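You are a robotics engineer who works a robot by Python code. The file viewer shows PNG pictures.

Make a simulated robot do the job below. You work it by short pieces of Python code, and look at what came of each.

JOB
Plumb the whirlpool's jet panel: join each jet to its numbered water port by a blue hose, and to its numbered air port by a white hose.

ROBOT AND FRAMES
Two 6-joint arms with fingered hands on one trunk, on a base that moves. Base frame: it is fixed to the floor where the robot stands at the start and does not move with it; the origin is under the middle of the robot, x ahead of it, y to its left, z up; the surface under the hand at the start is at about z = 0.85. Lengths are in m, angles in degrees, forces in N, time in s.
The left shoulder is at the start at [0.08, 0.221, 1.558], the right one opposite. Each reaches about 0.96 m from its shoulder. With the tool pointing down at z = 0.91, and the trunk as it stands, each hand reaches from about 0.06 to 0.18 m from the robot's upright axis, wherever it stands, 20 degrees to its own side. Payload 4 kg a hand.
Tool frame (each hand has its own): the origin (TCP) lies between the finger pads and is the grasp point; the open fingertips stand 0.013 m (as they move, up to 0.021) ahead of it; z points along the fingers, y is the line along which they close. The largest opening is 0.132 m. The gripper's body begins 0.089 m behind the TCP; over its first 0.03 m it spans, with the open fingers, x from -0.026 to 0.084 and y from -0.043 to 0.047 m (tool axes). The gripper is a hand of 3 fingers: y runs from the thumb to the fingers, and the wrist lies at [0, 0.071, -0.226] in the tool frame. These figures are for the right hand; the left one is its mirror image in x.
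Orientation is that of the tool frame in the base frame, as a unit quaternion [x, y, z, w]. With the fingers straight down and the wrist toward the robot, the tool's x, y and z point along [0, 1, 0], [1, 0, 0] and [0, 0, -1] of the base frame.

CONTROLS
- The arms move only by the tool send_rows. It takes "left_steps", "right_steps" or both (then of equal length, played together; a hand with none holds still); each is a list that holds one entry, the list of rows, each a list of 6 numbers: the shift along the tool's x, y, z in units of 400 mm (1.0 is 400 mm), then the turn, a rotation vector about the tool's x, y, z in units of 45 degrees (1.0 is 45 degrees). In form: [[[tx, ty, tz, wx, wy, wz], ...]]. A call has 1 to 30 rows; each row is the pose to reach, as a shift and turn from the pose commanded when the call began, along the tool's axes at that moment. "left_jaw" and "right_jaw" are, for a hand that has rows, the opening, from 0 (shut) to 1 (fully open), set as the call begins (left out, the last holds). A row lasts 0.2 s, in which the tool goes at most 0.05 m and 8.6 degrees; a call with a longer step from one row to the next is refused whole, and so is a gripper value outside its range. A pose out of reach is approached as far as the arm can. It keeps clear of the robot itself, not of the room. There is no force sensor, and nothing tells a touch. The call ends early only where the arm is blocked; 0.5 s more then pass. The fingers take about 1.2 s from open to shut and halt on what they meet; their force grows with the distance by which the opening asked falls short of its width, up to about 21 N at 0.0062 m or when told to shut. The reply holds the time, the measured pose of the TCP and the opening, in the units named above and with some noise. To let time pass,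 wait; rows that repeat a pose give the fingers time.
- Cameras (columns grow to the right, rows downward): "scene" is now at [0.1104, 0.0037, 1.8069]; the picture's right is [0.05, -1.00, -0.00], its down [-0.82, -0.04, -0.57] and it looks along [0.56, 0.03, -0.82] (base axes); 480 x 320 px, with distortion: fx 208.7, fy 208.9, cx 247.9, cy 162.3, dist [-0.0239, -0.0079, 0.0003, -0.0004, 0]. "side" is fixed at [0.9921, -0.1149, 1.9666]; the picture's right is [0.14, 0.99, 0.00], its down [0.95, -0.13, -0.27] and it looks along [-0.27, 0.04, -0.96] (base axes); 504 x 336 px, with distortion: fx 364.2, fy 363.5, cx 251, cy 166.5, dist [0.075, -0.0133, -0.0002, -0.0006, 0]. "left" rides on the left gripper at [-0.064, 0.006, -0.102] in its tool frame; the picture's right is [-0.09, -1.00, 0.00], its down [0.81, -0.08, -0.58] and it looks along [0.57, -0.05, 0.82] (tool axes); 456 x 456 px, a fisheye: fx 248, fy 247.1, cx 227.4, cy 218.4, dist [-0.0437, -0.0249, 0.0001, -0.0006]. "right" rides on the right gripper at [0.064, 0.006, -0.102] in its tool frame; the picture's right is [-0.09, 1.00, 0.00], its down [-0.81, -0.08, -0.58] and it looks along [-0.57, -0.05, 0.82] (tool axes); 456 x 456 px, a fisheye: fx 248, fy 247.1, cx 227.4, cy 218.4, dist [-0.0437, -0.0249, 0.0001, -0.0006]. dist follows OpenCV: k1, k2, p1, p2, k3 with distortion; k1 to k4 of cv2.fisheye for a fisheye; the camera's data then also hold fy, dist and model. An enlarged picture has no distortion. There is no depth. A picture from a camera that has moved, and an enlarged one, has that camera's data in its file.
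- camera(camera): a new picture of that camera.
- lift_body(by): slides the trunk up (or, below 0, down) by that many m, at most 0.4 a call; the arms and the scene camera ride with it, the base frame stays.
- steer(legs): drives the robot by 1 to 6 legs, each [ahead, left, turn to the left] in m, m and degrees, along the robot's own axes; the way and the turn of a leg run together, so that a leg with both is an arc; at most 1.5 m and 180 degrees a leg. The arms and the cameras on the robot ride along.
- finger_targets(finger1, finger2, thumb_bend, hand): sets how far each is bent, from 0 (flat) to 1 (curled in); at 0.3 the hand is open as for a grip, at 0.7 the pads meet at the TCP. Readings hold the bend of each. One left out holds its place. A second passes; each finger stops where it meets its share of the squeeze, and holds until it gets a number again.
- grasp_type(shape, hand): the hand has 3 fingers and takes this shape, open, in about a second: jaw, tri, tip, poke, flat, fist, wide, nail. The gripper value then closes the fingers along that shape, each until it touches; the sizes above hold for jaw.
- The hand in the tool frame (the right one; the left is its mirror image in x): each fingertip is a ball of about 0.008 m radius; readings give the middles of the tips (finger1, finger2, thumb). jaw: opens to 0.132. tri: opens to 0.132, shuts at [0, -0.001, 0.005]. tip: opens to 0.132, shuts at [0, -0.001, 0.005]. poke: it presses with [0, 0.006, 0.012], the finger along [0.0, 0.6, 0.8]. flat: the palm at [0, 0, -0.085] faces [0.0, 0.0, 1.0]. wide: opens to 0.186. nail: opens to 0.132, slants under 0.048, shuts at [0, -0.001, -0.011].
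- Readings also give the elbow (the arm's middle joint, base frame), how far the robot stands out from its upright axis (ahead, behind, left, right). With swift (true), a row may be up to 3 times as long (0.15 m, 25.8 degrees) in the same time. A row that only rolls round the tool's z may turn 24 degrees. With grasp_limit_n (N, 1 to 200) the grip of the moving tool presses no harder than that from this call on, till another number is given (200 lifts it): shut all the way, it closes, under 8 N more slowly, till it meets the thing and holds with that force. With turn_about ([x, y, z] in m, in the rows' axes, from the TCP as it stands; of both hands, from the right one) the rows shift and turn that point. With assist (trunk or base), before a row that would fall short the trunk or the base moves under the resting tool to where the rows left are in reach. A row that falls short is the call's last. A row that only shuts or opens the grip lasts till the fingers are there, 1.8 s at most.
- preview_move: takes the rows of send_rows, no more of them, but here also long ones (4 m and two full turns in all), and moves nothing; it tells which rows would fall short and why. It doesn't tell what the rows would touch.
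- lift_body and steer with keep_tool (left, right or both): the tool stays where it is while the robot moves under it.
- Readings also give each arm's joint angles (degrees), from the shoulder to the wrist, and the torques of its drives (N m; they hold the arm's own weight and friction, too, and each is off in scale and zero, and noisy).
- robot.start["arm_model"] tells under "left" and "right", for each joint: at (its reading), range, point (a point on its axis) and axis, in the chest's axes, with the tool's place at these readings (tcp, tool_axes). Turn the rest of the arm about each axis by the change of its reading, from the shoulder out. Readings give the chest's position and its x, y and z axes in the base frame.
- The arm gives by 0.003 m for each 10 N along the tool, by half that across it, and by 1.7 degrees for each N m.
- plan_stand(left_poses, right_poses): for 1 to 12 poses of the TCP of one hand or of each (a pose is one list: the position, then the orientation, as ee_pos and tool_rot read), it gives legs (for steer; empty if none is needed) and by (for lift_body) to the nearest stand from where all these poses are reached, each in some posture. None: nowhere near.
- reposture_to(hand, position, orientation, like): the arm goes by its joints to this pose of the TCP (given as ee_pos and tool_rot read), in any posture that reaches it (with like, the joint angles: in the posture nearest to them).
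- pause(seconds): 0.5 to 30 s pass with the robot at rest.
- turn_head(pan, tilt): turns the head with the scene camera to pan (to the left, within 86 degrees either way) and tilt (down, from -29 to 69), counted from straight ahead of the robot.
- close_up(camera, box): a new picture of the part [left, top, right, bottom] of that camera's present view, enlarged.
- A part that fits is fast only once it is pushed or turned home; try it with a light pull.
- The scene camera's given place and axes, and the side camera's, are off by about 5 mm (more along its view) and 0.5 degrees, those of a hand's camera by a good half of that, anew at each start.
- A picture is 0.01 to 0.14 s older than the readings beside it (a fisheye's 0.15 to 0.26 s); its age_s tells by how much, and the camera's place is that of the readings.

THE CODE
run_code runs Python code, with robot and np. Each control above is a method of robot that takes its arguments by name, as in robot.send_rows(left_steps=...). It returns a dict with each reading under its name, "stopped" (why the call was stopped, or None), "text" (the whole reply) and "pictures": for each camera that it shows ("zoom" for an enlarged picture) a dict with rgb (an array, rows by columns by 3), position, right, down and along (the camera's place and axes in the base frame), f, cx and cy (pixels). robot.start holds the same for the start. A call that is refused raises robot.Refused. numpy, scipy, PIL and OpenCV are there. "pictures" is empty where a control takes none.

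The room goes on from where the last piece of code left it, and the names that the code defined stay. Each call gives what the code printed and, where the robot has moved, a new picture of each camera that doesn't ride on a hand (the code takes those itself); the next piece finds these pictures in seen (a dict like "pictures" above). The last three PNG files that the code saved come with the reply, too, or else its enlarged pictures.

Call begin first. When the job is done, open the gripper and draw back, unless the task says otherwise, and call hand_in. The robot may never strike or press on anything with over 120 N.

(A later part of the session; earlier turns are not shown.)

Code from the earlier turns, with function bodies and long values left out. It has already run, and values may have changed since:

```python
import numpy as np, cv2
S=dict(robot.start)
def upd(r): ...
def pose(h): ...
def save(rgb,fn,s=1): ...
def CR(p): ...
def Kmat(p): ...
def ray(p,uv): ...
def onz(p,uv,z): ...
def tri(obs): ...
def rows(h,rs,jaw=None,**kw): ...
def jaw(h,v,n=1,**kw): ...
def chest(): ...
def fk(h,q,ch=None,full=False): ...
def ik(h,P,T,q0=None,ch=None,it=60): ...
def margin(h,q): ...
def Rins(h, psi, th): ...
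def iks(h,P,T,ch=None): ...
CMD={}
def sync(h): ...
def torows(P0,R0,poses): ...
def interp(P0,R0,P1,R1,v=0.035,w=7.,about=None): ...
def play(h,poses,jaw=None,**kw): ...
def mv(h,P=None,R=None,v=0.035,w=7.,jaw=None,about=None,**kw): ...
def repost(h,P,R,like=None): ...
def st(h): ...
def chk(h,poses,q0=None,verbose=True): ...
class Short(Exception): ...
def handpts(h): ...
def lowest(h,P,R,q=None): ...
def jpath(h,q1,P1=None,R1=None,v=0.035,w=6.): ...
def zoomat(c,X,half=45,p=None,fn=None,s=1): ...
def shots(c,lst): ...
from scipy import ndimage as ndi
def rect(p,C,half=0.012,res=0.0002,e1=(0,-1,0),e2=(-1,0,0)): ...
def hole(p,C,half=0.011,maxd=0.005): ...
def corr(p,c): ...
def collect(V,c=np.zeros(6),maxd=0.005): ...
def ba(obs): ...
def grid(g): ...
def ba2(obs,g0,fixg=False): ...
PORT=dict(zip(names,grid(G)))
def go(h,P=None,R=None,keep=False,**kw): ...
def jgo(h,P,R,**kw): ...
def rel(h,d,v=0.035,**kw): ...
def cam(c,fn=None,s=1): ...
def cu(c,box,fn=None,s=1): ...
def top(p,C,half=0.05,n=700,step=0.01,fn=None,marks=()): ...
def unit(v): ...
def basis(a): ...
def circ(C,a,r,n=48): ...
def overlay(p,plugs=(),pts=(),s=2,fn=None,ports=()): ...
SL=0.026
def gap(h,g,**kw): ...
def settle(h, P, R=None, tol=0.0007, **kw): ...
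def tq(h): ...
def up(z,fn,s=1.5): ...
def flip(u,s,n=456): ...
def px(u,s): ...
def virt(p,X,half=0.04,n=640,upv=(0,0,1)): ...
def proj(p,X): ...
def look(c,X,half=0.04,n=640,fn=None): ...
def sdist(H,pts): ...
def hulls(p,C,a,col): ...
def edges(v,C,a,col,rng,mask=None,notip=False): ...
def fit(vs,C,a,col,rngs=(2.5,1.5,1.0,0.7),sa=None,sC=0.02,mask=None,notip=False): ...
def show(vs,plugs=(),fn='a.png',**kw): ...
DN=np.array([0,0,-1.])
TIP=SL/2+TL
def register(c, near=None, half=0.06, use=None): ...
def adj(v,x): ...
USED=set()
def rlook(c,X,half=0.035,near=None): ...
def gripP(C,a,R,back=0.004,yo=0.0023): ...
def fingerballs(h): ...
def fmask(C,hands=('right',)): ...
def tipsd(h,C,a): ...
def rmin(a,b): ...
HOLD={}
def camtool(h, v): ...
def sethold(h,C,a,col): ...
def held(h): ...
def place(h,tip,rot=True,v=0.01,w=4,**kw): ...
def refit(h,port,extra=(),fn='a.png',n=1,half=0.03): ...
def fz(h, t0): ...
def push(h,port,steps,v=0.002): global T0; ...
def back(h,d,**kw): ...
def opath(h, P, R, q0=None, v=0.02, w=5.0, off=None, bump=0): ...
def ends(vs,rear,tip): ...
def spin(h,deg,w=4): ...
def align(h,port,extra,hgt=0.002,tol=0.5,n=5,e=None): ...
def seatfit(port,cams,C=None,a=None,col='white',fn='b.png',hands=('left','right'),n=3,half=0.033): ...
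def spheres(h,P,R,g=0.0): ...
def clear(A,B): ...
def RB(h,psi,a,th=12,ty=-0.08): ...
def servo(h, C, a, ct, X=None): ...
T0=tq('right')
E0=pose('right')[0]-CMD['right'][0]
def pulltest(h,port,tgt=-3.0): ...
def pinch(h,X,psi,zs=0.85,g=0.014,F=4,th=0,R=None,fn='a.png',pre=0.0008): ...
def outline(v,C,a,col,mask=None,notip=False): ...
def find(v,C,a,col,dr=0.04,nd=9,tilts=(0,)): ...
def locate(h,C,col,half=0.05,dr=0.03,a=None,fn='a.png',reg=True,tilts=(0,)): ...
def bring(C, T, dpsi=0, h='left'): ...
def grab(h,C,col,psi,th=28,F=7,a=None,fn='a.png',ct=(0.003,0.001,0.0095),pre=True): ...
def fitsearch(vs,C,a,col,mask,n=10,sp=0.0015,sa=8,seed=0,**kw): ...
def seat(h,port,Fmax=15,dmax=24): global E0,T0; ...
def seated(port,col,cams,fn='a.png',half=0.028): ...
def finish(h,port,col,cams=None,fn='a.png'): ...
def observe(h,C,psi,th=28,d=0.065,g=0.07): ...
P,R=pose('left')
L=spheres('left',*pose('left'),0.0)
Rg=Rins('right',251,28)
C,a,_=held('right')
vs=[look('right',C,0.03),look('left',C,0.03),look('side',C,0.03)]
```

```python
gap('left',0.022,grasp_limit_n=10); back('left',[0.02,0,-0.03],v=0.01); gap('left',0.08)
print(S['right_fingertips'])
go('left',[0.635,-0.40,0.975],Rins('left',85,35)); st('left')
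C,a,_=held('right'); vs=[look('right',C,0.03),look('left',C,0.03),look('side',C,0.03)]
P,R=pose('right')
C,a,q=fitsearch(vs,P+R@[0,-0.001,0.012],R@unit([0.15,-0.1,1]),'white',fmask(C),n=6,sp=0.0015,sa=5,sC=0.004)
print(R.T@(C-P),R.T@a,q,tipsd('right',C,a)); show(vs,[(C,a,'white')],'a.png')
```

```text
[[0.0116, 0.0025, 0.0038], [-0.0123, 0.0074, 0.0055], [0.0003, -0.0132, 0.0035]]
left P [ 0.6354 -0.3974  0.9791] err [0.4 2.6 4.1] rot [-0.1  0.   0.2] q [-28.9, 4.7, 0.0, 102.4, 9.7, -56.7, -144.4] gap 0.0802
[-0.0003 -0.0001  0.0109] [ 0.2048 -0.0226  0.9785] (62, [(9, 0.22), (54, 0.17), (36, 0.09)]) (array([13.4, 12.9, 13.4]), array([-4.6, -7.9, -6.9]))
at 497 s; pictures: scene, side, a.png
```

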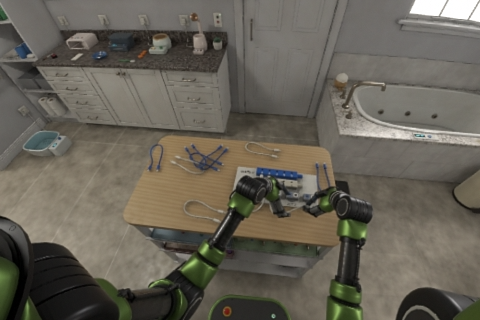

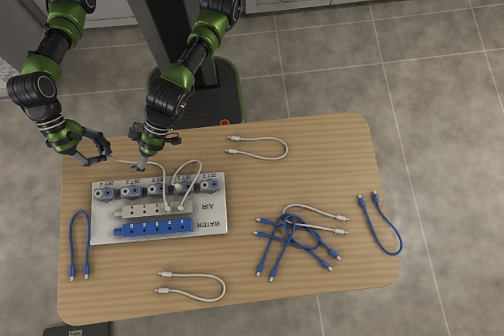

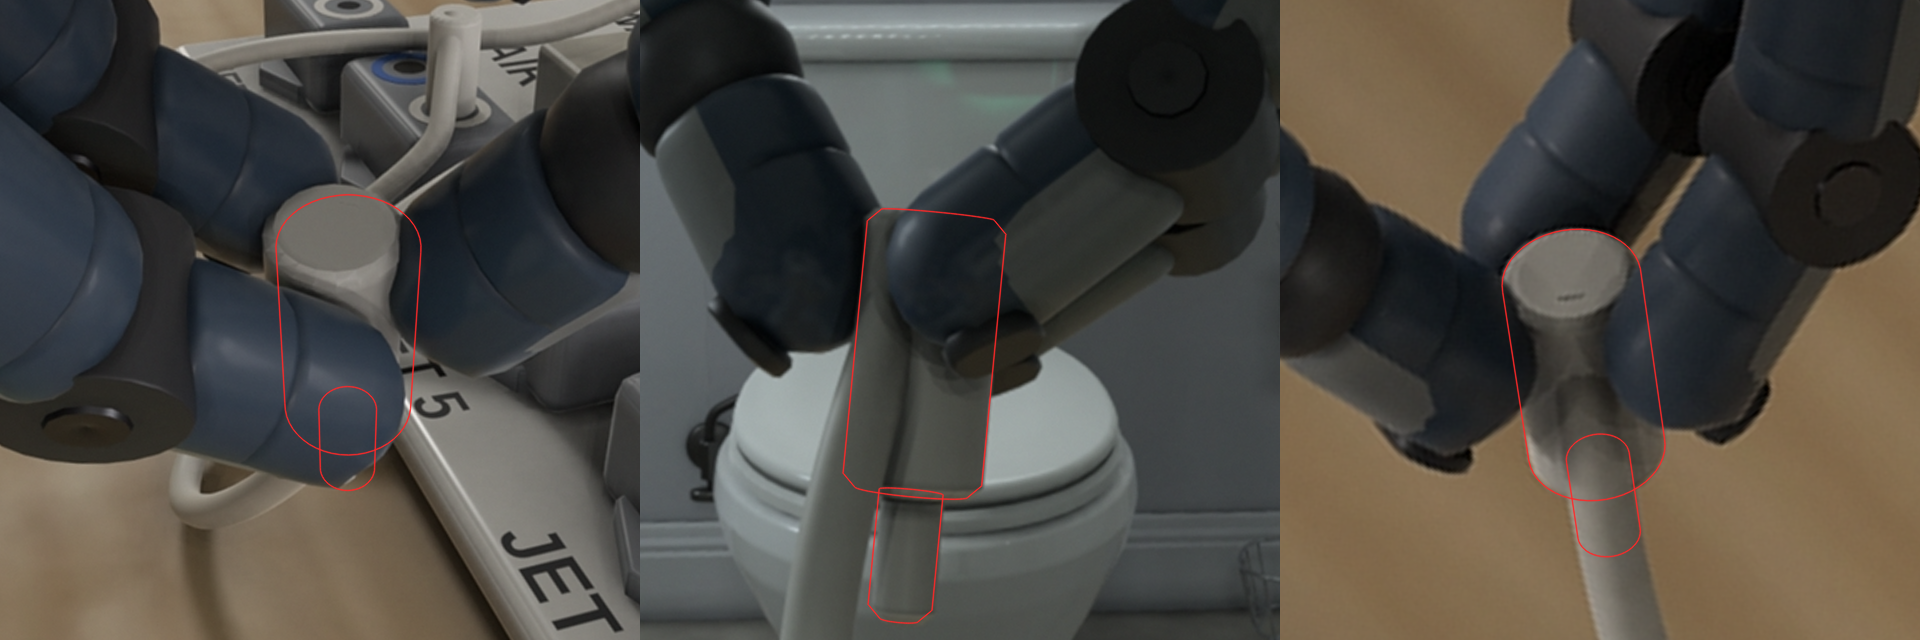

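```python
sync('right'); sethold('right',C,a,'white')
go('left',[0.66,-0.33,1.0],Rins('left',100,30))
place('right',[0.66,-0.47,0.925],v=0.01)
place('right',PORT['J2a']+[0,0,0.022],v=0.008); st('right')
observe('left',PORT['J2a']+[0,0,0.015],125,35,d=0.075); st('left')
C,a,_=held('right'); vs=[rlook('right',C+a*0.02,0.05),rlook('left',C+a*0.02,0.05),look('side',[0.72,-0.40,0.9],0.13)]; show(vs,[(C,a,'white')],ports=['J2a'])
```

```text
right P [ 0.7232 -0.4589  0.9529] err [-0.7236  0.2022  0.3776] rot [ 0.   0.2 -0.5] q [-3.6, 8.2, 0.0, 100.3, -6.1, -69.0, -152.4] gap 0.0021
left P [ 0.6798 -0.3942  0.9374] err [ 1.673   1.2511 -1.1086] rot [ 0.1 -0.1  0.1] q [-38.8, 5.9, 0.0, 94.0, -34.7, -60.9, -86.7] gap 0.0698
at 504 s; pictures: scene, side, a.png
```

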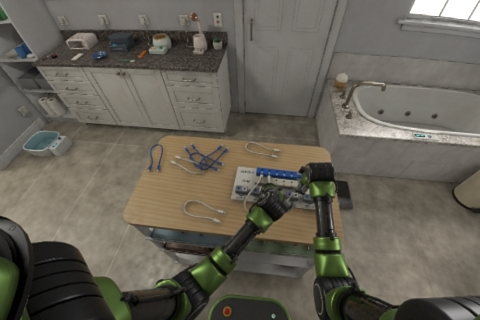

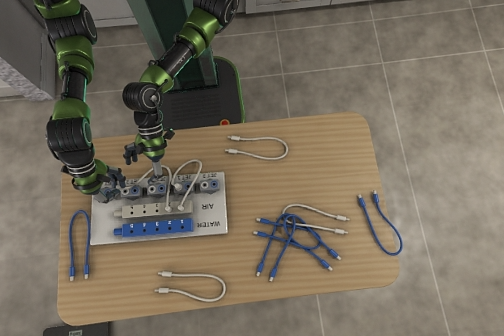

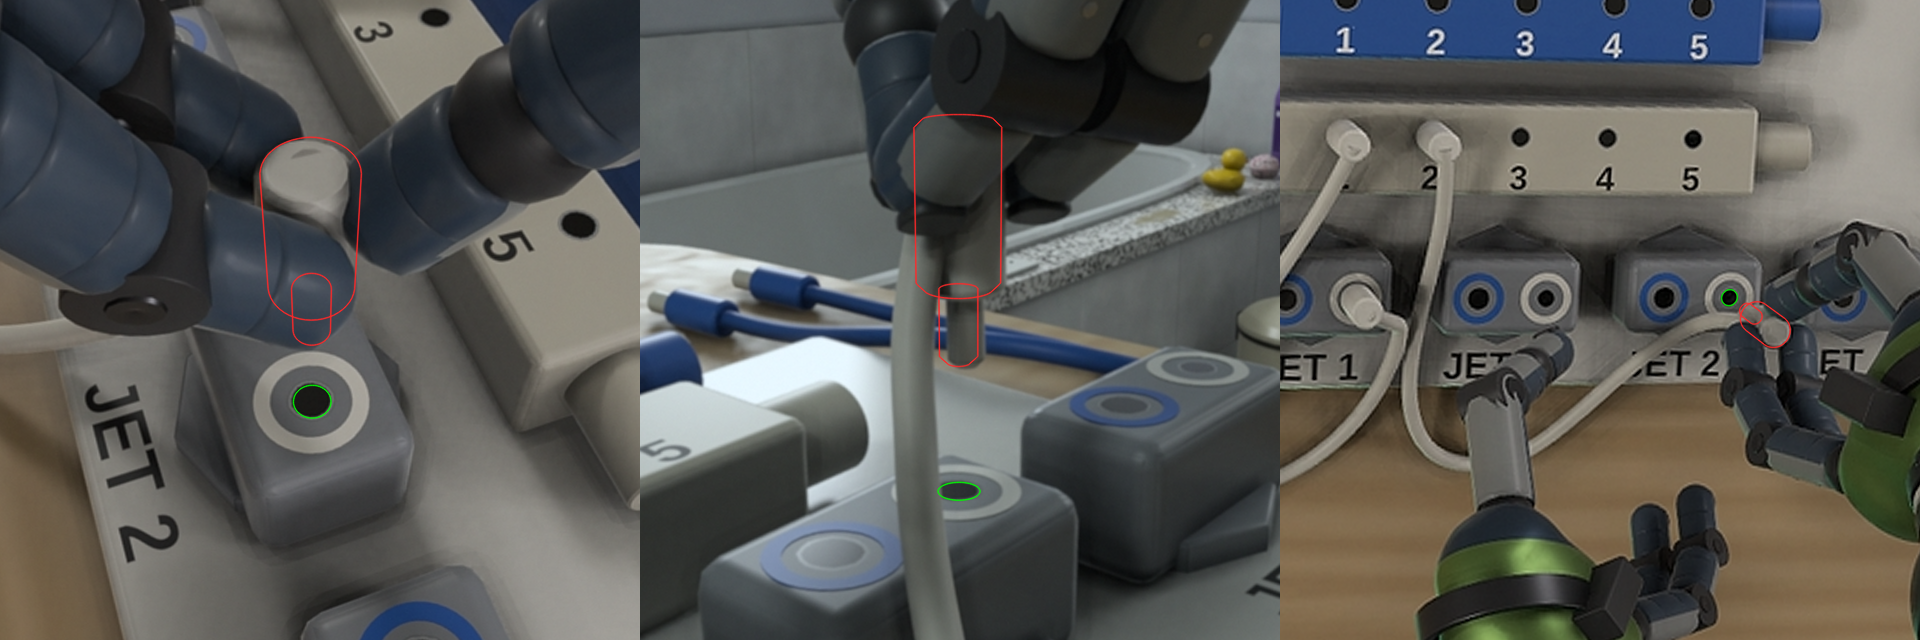

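```python
place('right',PORT['J2a']+[0,0,0.008],v=0.005); print(S['right_fingertips'])
e=refit('right','J2a',('left',),n=4)
```

```text
[[0.0116, 0.0025, 0.0038], [-0.0123, 0.0074, 0.0055], [0.0003, -0.0132, 0.0035]]
tip-port [-3.7 -0.   9.6] a [-0.038 -0.011 -0.999] (54, [(9, 0.06), (53, 0.08)]) hold [0.  2.6 9.3] [0.227 0.01  0.974] (array([-2.3, -1.3,  1.3]), 6)
at 506 s; pictures: scene, side, a.png
```

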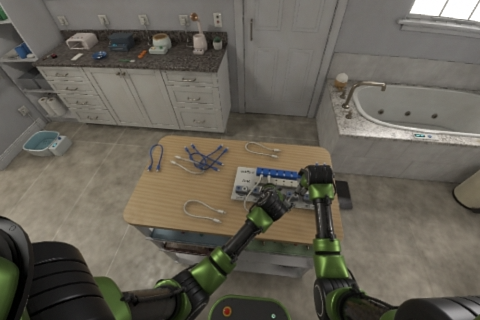

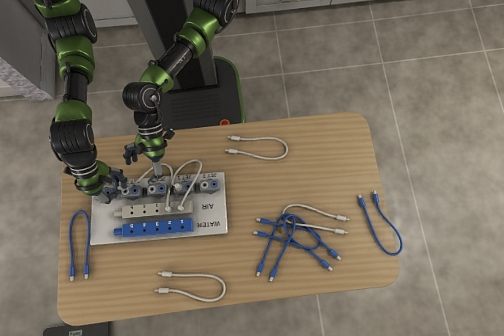

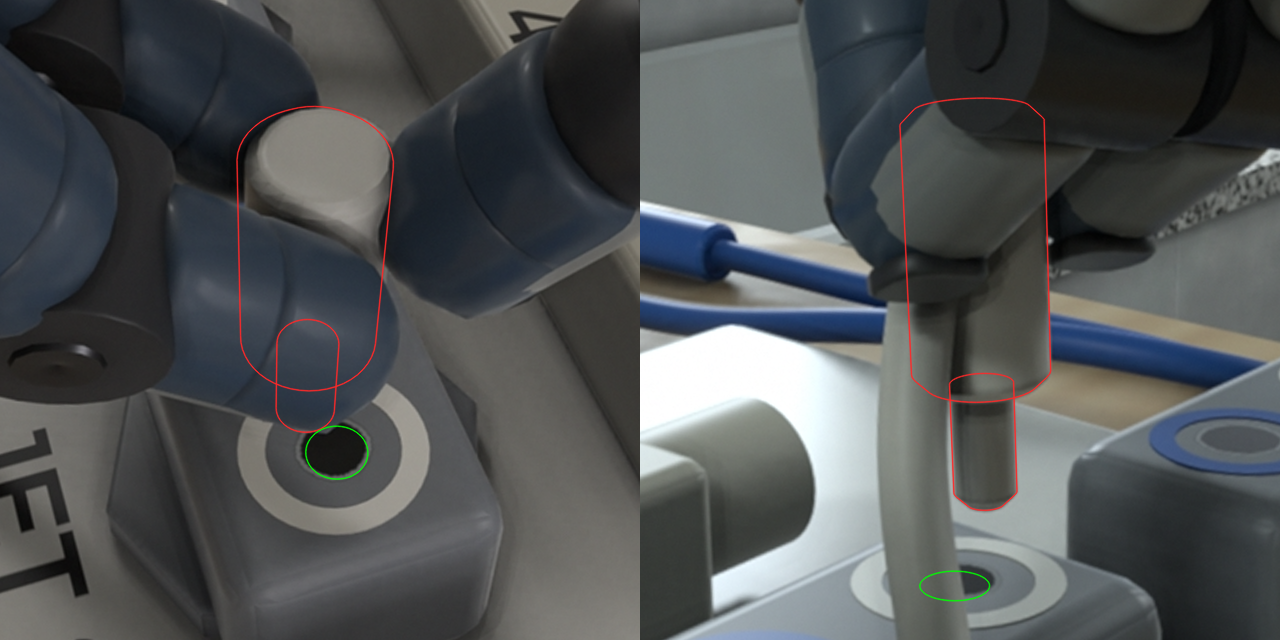

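```python
def snap(v,port,rng=2.5):
    C=PORT[port]; D=np.linalg.norm(C-v['position']); mm=v['f']/D/1000
    w=port[0]=='W' or port[-1]=='w'; rs=[0.0042 if w else 0.0033]+([0.007,0.0101] if port[0]=='J' else [])
    L=ndi.gaussian_filter(cv2.cvtColor(v['rgb'],cv2.COLOR_RGB2LAB).astype(np.float32)*np.float32([1,2,2]),(0.15*mm,0.15*mm,0))
    gx=np.gradient(L,axis=1)*mm; gy=np.gradient(L,axis=0)*mm
    o=np.arange(-rng,rng+.01,0.1)*mm; OX,OY=np.meshgrid(o,o); acc=np.zeros(OX.shape); n=0
    for i,r in enumerate(rs):
        P=proj(v,circ(C,np.array([0,0,1.]),r,60)); T=np.roll(P,-1,0)-np.roll(P,1,0); N=np.c_[T[:,1],-T[:,0]]; N/=np.linalg.norm(N,axis=1)[:,None]
        if ((P-P.mean(0))*N).sum()<0: N=-N
        for p_,n_ in zip(P,N):
            X=(p_[0]+OX).astype(np.float32);Y=(p_[1]+OY).astype(np.float32)
            ax=cv2.remap(gx,X,Y,cv2.INTER_LINEAR);ay=cv2.remap(gy,X,Y,cv2.INTER_LINEAR)
            gn=ax*n_[0]+ay*n_[1]; gt=np.linalg.norm(-ax*n_[1]+ay*n_[0],axis=2)
            g=gn[...,0] if i==0 else np.linalg.norm(gn,axis=2)
            acc+=np.tanh(np.maximum(g-1.5*gt,0)/60); n+=1
    acc=ndi.gaussian_filter(acc/n,1.0); j=np.unravel_index(acc.argmax(),acc.shape); d=np.array([OX[j],OY[j]])
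    q=dict(v); q['snap']=((d/mm).round(1).tolist(),round(float(acc[j]),2))
    if acc[j]>0.12: q['position']=v['position']-(d[0]*v['right']+d[1]*v['down'])/mm/1000
    return q
def refit(h,port,extra=(),fn='a.png',n=1,half=0.03,sC=0.003):
    C,a,col=held(h); X=C+a*0.008; X=X if np.linalg.norm(X-PORT[port])>0.035 else (X*2+PORT[port]+[0,0,0.008])/3
    vs=[snap(rlook(c,X,half),port) for c in (h,)+tuple(extra)]
    m=fmask(C,(h,))
    C,a,q=fit(vs,C,a,col,mask=m,sa=4,sC=sC) if n==1 else fitsearch(vs,C,a,col,m,n=n,sp=0.001,sa=4,sC=sC)
    sethold(h,C,a,col); e=(C+a*TIP-PORT[port])*1000
    print('tip-port',e.round(1),'a',a.round(3),q,'hold',(HOLD[h][0]*1000).round(1),HOLD[h][1].round(2),[v['snap'] for v in vs])
    if fn: show(vs,[(C,a,col)],fn,ports=[port])
    return e
e=refit('right','J2a',('left',),n=3,fn='b.png')
place('right',PORT['J2a']+[0,0,0.003],v=0.003)
e=refit('right','J2a',('left',))
```

```text
tip-port [-2.7 -0.1  8.9] a [-0.016 -0.031 -0.999] (54, [(10, 0.1), (54, 0.09)]) hold [-0.3  2.3 10.1] [ 0.24 -0.02  0.97] [([0.0, -0.2], 0.41), ([0.7, -0.5], 0.4)]
tip-port [-0.4  0.6  2.3] a [-0.023  0.008 -1.   ] [(22, 0.09), (52, 0.09)] hold [-0.6  2.2 10.9] [0.24 0.01 0.97] [([-0.1, 0.1], 0.37), ([0.9, -0.5], 0.31)]
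at 507 s; pictures: scene, side, b.png, a.png
```

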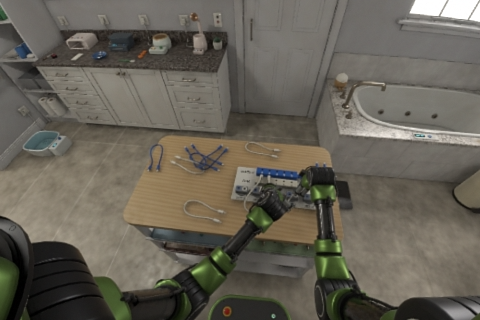

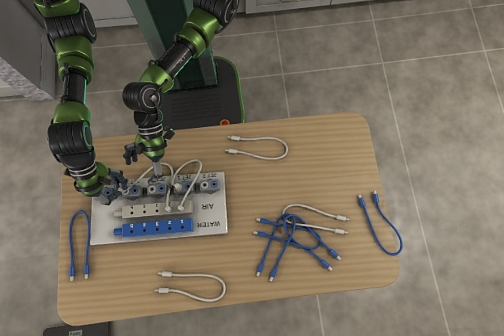

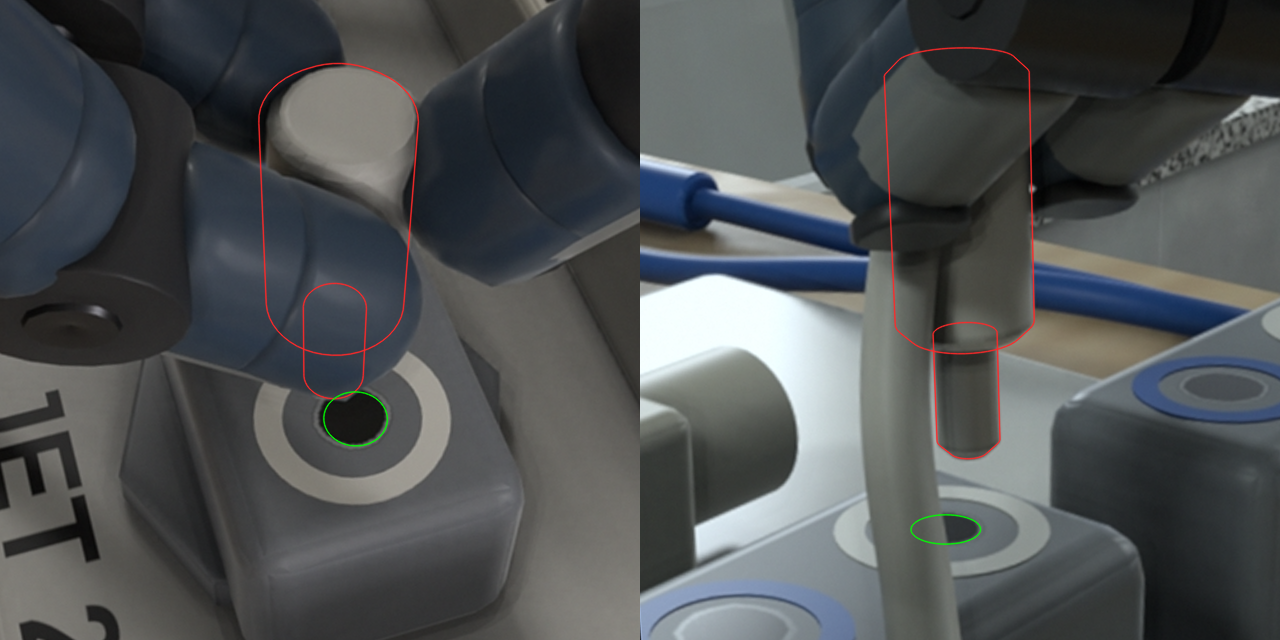

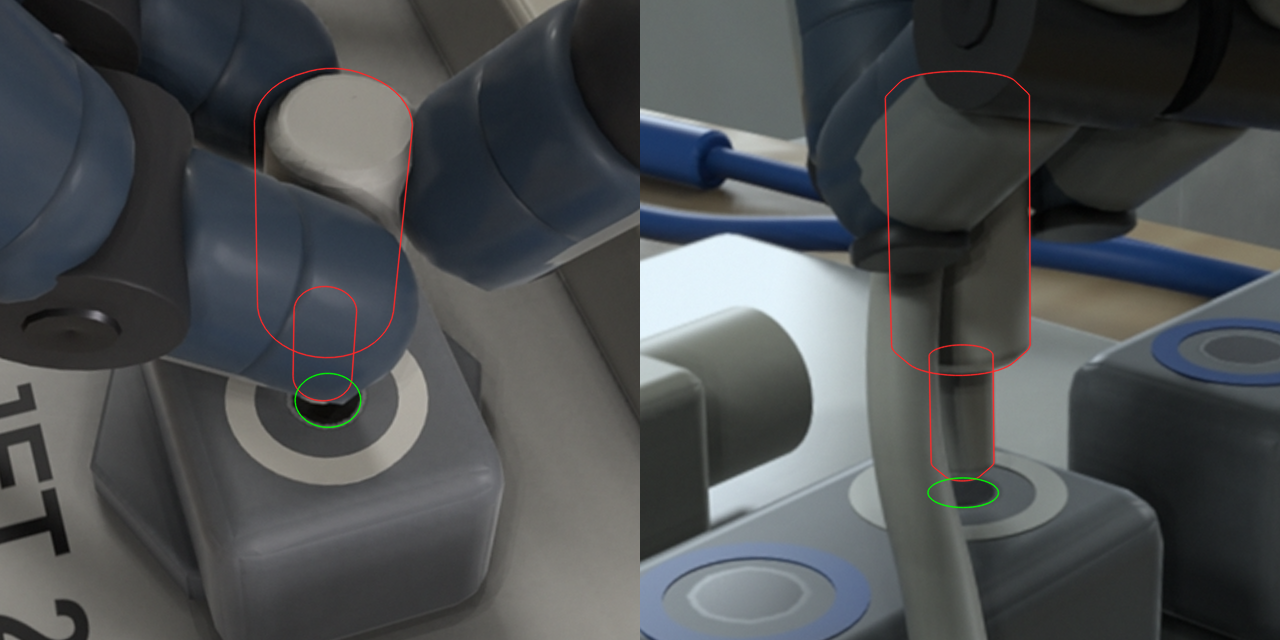

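```python
def seat(h,port,Fmax=15,dmax=24,Fg=10):
    global T0,E0
    T0=tq(h); E0=pose(h)[0]-CMD[h][0]; log=[]; firm=False
    while True:
        C,a,col=held(h); d=(PORT[port][2]-(C+a*TIP)[2])*1000
        if d>dmax: break
        if d>6.5 and not firm: jaw(h,0,n=2,grasp_limit_n=Fg); firm=True
        rel(h,[0,0,-(0.002 if d<13 else 0.0015)],v=0.002); d+=2 if d<13 else 1.5
        F=fz(h,T0); log.append((round(d),float(F[2])))
        if d<5.5 and F[2]>5.5: print('MISSED?',log); return False
        if d>18.5 and F[2]>Fmax: break
    print('push',log,F); return True
if seat('right','J2a'): seated('J2a','white',('right','left'),'b.png')
print(S['right_fingertips'])
```

```text
push [(0, 0.1), (2, 1.1), (4, 1.9), (6, 3.6), (8, 4.5), (10, 5.2), (12, 8.1), (14, 9.0), (15, 10.0), (17, 12.1), (18, 12.9), (20, 12.3), (21, 11.7), (23, 12.8), (24, 14.8)] [ 0.8 -0.1 14.8]
[[0.0119, -0.0024, 0.0018], [-0.012, 0.0073, 0.0046], [0.0001, -0.0119, 0.0029]]
at 517 s; pictures: scene, side, b.png
```

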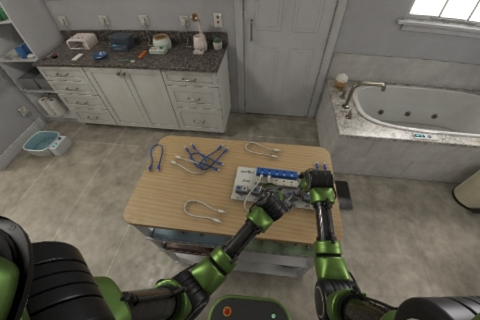

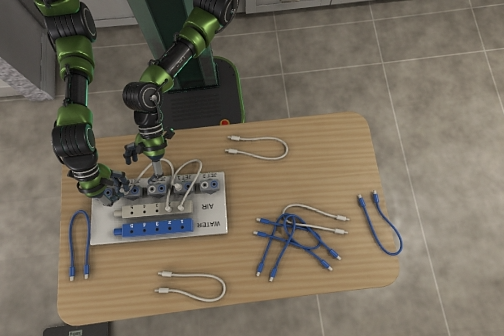

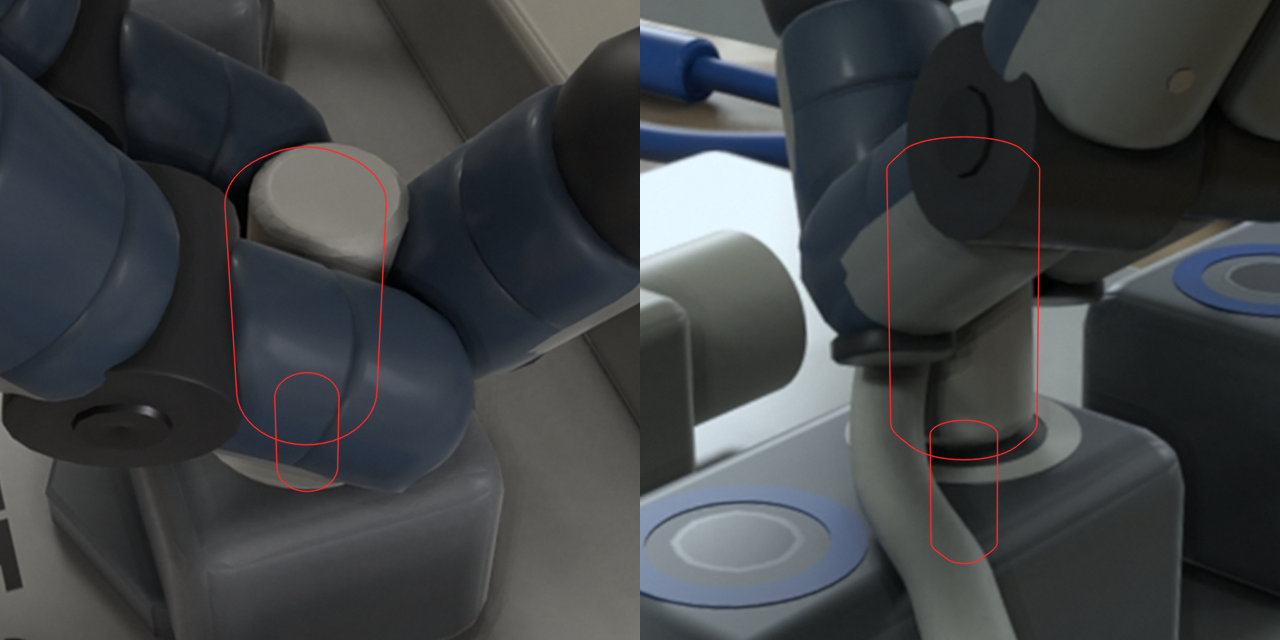

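```python
def finish(h,port,col,other=None,fn='a.png'):
    X=PORT[port]+[0,0,0.01]; C=PORT[port]+[0,0,SL/2]
    pulltest(h,port); v1=snap(rlook(other or h,X,0.028),port)
    rel(h,[0,0,-0.0015]); gap(h,0.026,grasp_limit_n=10); USED.add(port)
    back(h,[0.008,0,-0.024],v=0.006)
    vs=[snap(rlook(c,X,0.028),port) if port[0]=='J' else rlook(c,X,0.028) for c in ((h,other) if other else (h,))]
    if port[0]!='J': v1=rlook(h,X,0.028) if False else v1
    C2,a2,q=fit(vs,C,DN,col,mask=fmask(C,(h,)),notip=True,sa=2,sC=0.001,rngs=(1.5,1,0.7)); print('seat',((C2-C)*1000).round(1),a2.round(2),q)
    show([v1]+vs,[(C,DN,col)],fn)
finish('right','J2a','white','left')
rel('right',[0,0,0.04]); go('right',[0.66,-0.60,1.02],Rins('right',230,25))
go('left',[0.64,-0.25,1.02],Rins('left',130,20))
go('left',[0.62,-0.10,0.95],Rins('left',100,10))
look('side',[0.75,-0.36,0.9],0.2,900,'b.png');
```

```text
pull [np.float64(8.1), np.float64(5.7), np.float64(5.8), np.float64(2.3), np.float64(0.7), np.float64(-1.2), np.float64(-4.1)]
seat [ 0.4 -0.6  0.6] [ 0.    0.03 -1.  ] [(72, 0.0), (72, 0.1)]
at 529 s; pictures: scene, side, a.png, b.png
```

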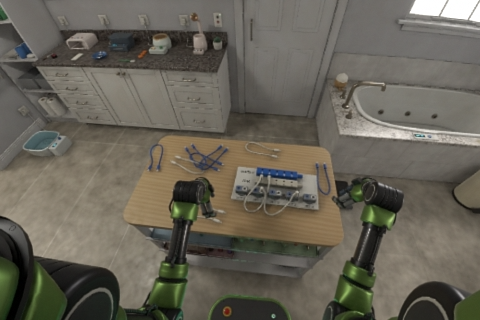

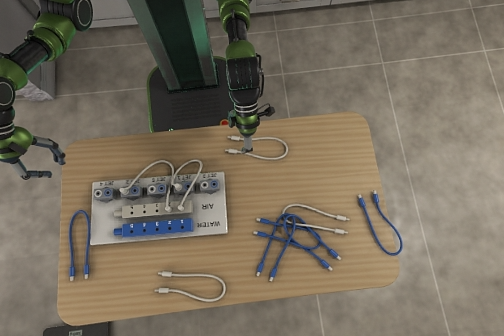

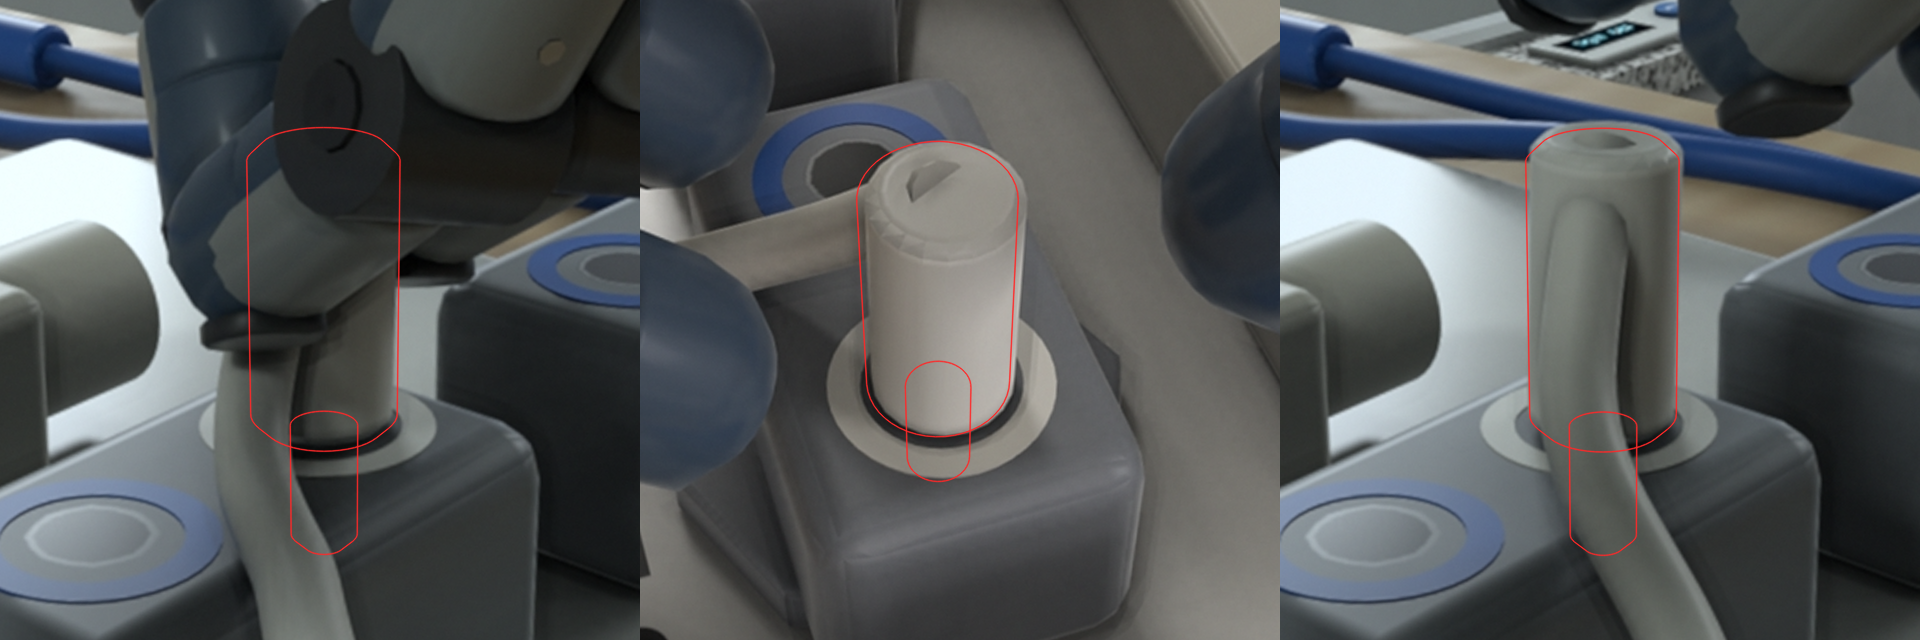

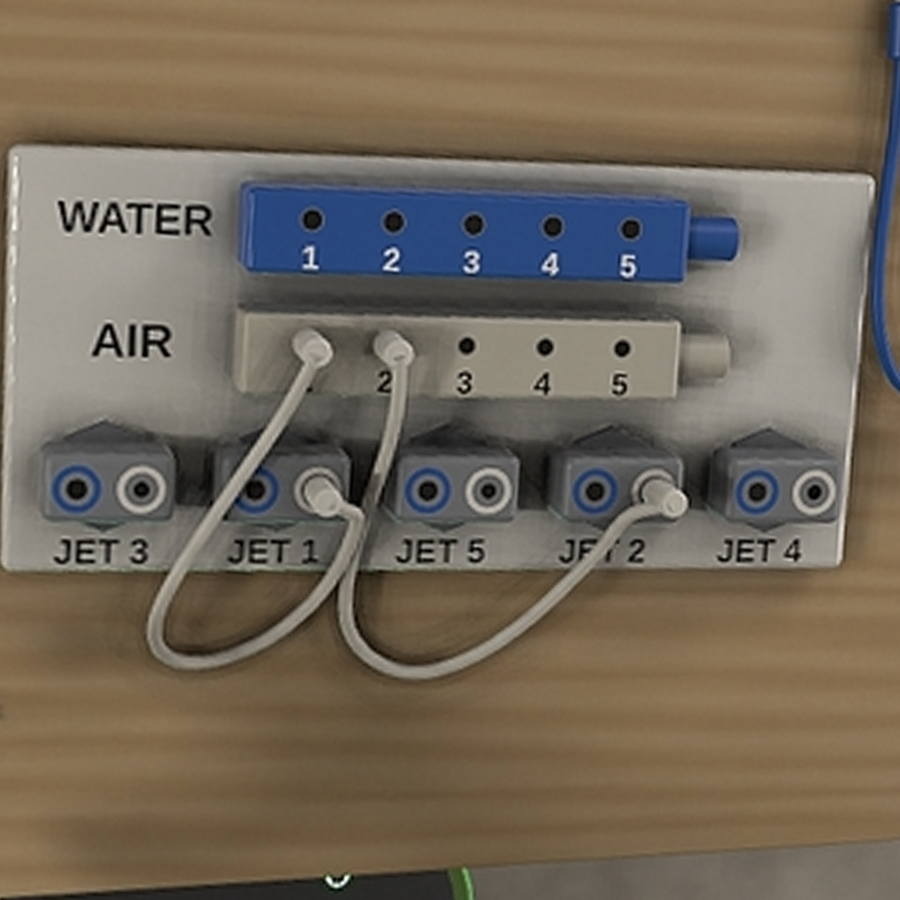

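```python
def drive(y=None,x=None,keep=None):
    c=S['chest position']; X,Y,H=S['robot x, y, heading']
    leg=[0 if x is None else x-X,0 if y is None else y-Y,-H if abs(H)>1 else 0]
    r=upd(robot.steer(legs=[[float(v) for v in leg]],**({'keep_tool':keep} if keep else {}))); print('drive',r['stopped'],S['robot x, y, heading']); sync('left'); sync('right')
go('right',[0.64,-0.55,1.05],Rins('right',225,25))
drive(y=-0.10,keep='left')
go('left',[0.61,-0.06,0.93],Rins('left',90,0)); st('left')
v=look('left',[0.61,-0.07,0.855],0.09); top(v,[0.615,-0.075,0.855],0.08,900,fn='a.png');
```

```text
drive None [0.1382, -0.0956, -0.0]
left P [ 0.6103 -0.0611  0.9308] err [ 0.3 -1.1  0.8] rot [ 0.1  0.1 -0.2] q [-29.6, -1.2, 0.0, 108.1, -19.6, -71.7, -150.1] gap 0.0698
at 536 s; pictures: scene, side, a.png
```

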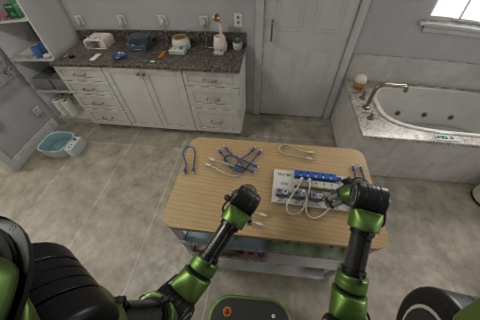

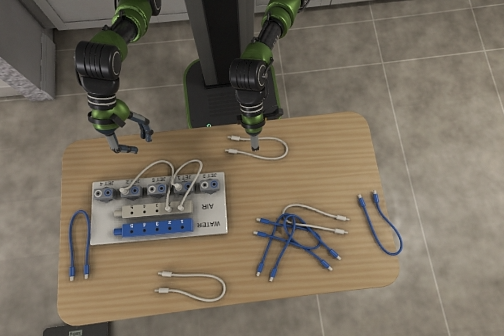

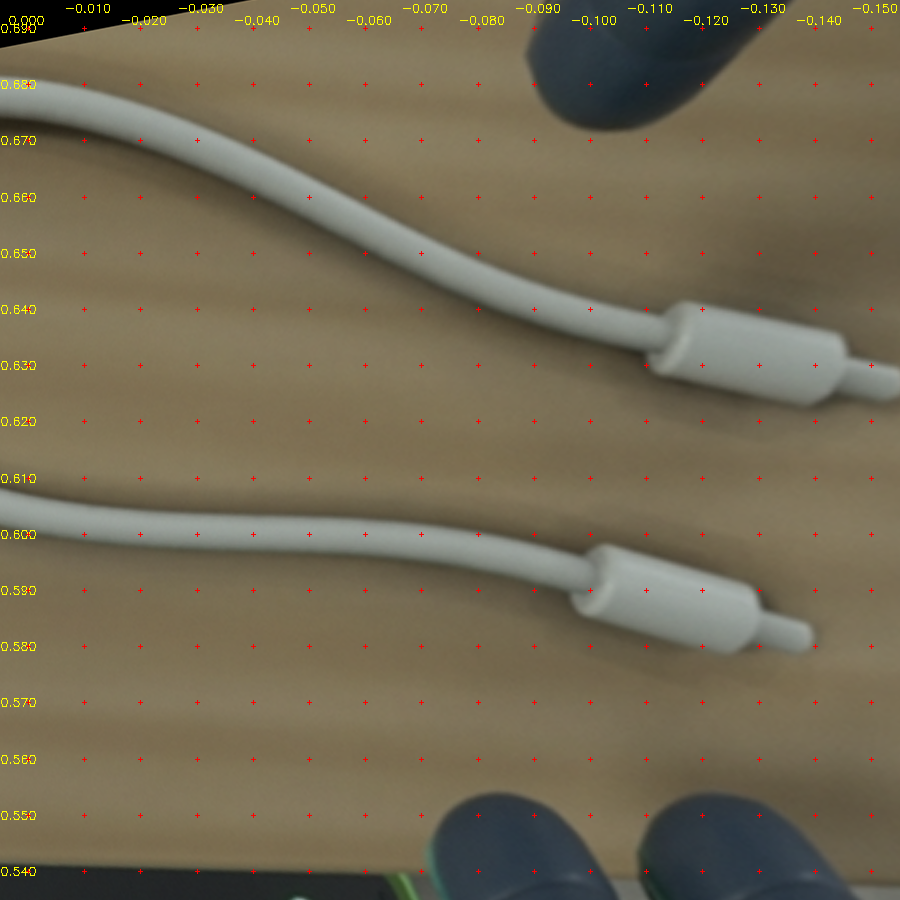

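```python
pinch('left',[0.6003,-0.045],89,g=0.015,F=5)
rel('left',[0.01,0,0.06],v=0.012); print(S['left_fingertips'])
go('left',[0.64,-0.06,1.06],Rins('left',100,20),v=0.015); print(S['left_fingertips'])
cam('left','b.png',1.5);
```

```text
[ 0.6012 -0.0451  0.8668] [[-0.0122, 0.0068, 0.0057], [0.0117, 0.0059, 0.0061], [0.0003, -0.0082, 0.0053]]
[ 0.6007 -0.0441  0.8671] [[-0.0122, 0.0068, 0.0057], [0.0117, 0.0059, 0.0065], [0.0003, -0.0082, 0.0053]]
0.0 [[-0.0122, 0.0068, 0.0057], [0.0117, 0.0059, 0.0065], [0.0003, -0.0082, 0.0053]]
[[-0.0122, 0.0068, 0.0057], [0.0117, 0.0059, 0.0065], [0.0003, -0.0082, 0.0053]]
[[-0.0122, 0.0068, 0.0057], [0.0117, 0.0059, 0.0065], [0.0003, -0.0082, 0.0053]]
at 553 s; pictures: scene, side, a.png, b.png
```

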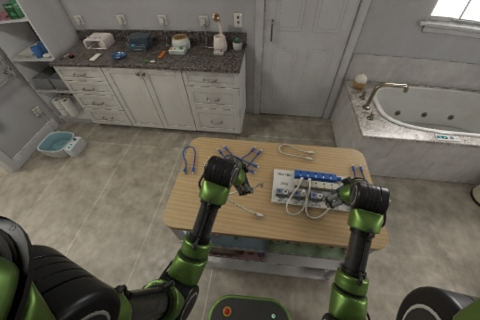

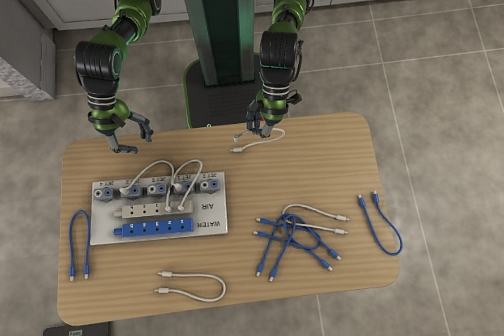

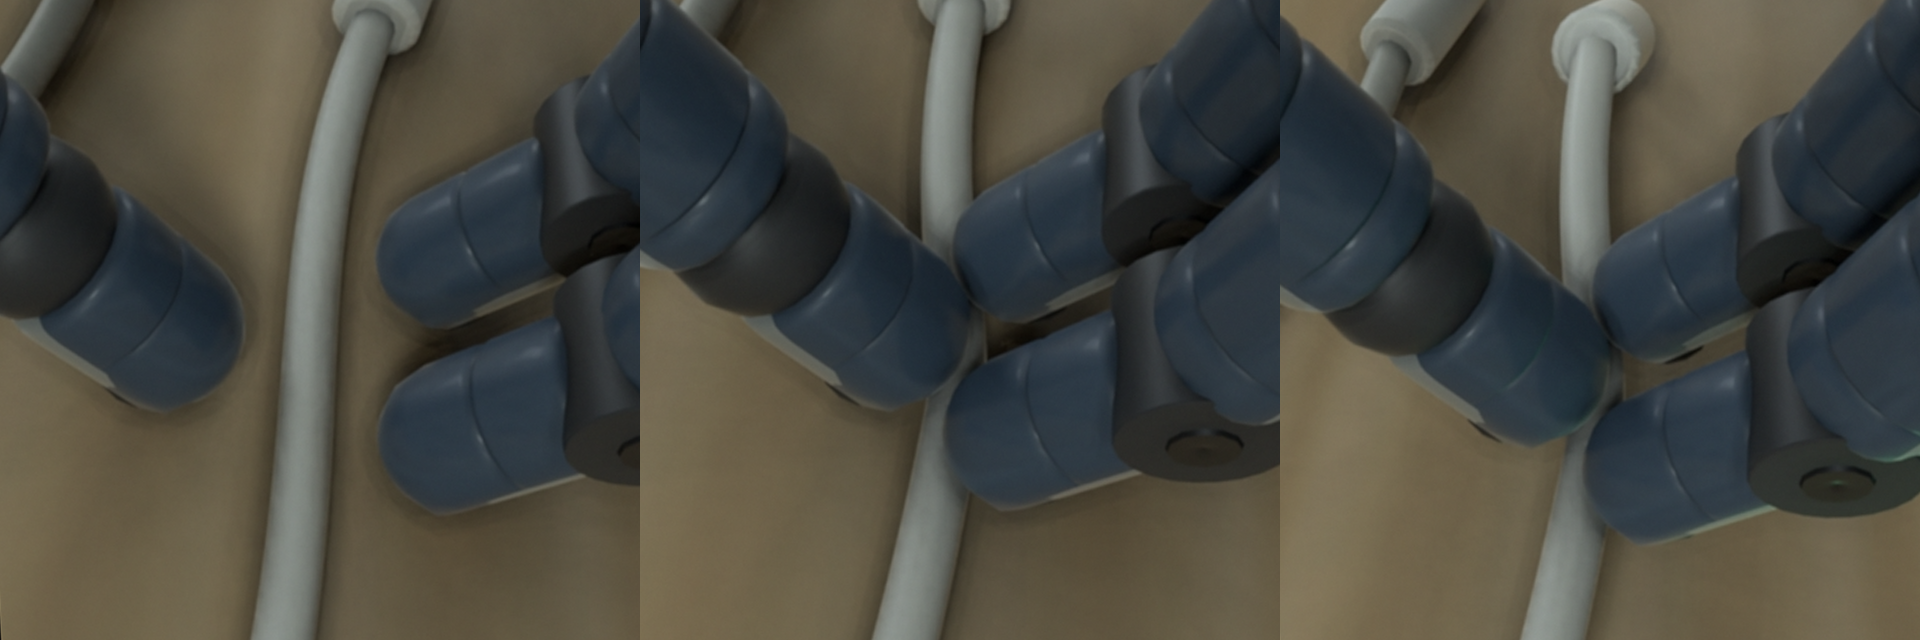

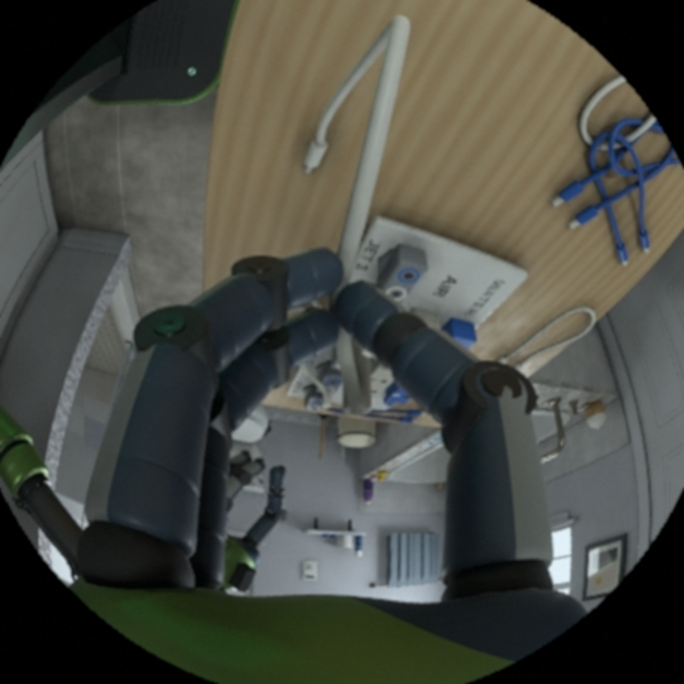

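```python
def hang(port,col,psiL=105,psiR=245,hgt=0.062,guess=(0.047,0.018,0.24)):
    T=PORT[port]+[0,0,hgt]; R=Rins('left',psiL,45); u=np.array([np.cos(np.radians(psiL)),np.sin(np.radians(psiL)),0]); vv=R[:,1]
    P=T+u*guess[0]+vv*guess[1]+[0,0,guess[2]+0.02]
    observe('right',T+[0,0,0.02],psiR,d=0.10,g=0.09)
    go('left',P,R,v=0.02,w=4); upd(robot.pause(seconds=2.5)); st('left')
    C,a=locate('right',T+[0,0,0.02],col,0.06,0.04,fn='b.png'); d=pose('left')[0]-C; print('offset',d@u,d@vv,d[2])
    return C,T
go('left',[0.66,-0.02,1.21],Rins('left',110,45),v=0.02,w=4); print(S['left_fingertips'])
drive(y=-0.27,keep='left'); st('left'); st('right')
C,T=hang('J3a','white')
```

```text
[[-0.0122, 0.0068, 0.0057], [0.0117, 0.0059, 0.0065], [0.0003, -0.0082, 0.0053]]
drive None [0.1398, -0.2692, -0.4]
left P [ 0.6585 -0.0203  1.209 ] err [0. 0. 0.] rot [0. 0. 0.] q [26.6, 13.4, 0.0, 131.0, 38.0, -96.2, -147.9] gap 0.0
right P [ 0.6371 -0.5374  1.0509] err [0. 0. 0.] rot [0. 0. 0.] q [11.3, -5.2, 0.0, 129.8, -5.2, -78.6, -138.3] gap 0.0249
left P [ 0.7083 -0.1821  1.2191] err [-0.3424  0.2001  2.2128] rot [-0.1  0.1 -0. ] q [0.9, 17.3, 0.0, 127.3, 21.3, -90.0, -137.1] gap 0.0
found 0.65 [ 0.7124 -0.2453  0.9798] [ 0.001 -0.017 -1.   ] [(96, 0.02)]
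offset 0.06212219227070742 -0.01239341272609529 0.23932637082994934
at 571 s; pictures: scene, side, b.png
```

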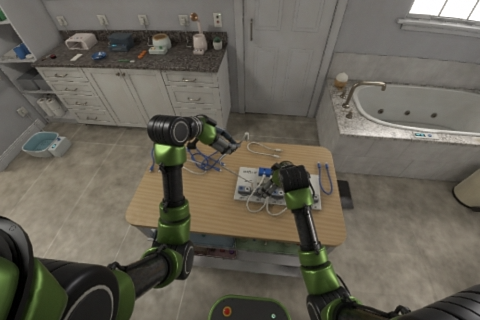

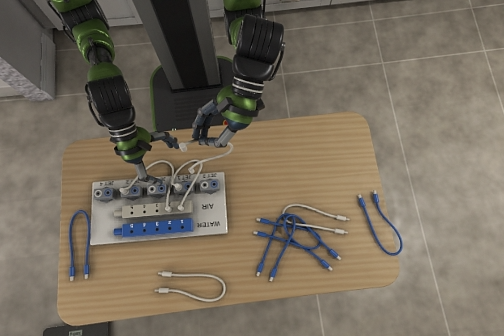

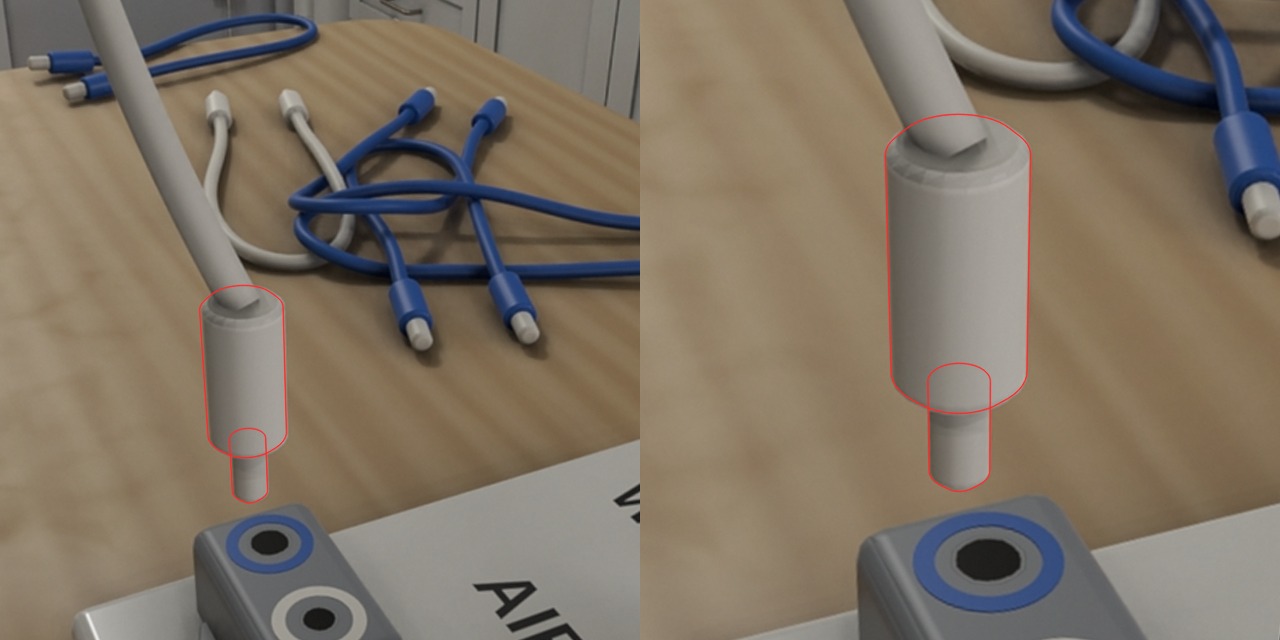

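```python
bring(C,T)
grab('right',T,'white',243,ct=(0.0042,0.001,0.0095)); st('right')
```

```text
found 0.82 [ 0.7371 -0.2231  0.9562] [-0.006 -0.009 -1.   ] [(97, 0.01)]
grip err [-2.8  0.2  0.4] [-0.01 -0.03 -1.  ] [(91, 0.02)]
grip err [-0.7  1.2 -0.5] [-0.01 -0.02 -1.  ] [(88, 0.02)]
[[0.0116, 0.0107, 0.0062], [-0.0121, 0.0012, 0.0041], [0.0001, -0.011, 0.0035]]
hold [2.9 2.6 9.3] [ 0.257 -0.125  0.958] (35, [(36, 0.0)]) (array([12.2, 13.4, 14.3]), array([-1.8, -8.7, -4.6]))
right P [ 0.7384 -0.2229  0.9667] err [0. 0. 0.] rot [0. 0. 0.] q [-27.4, 12.2, 0.0, 93.5, -20.6, -62.2, -113.4] gap 0.0027
at 585 s; pictures: scene, side, a.png
```

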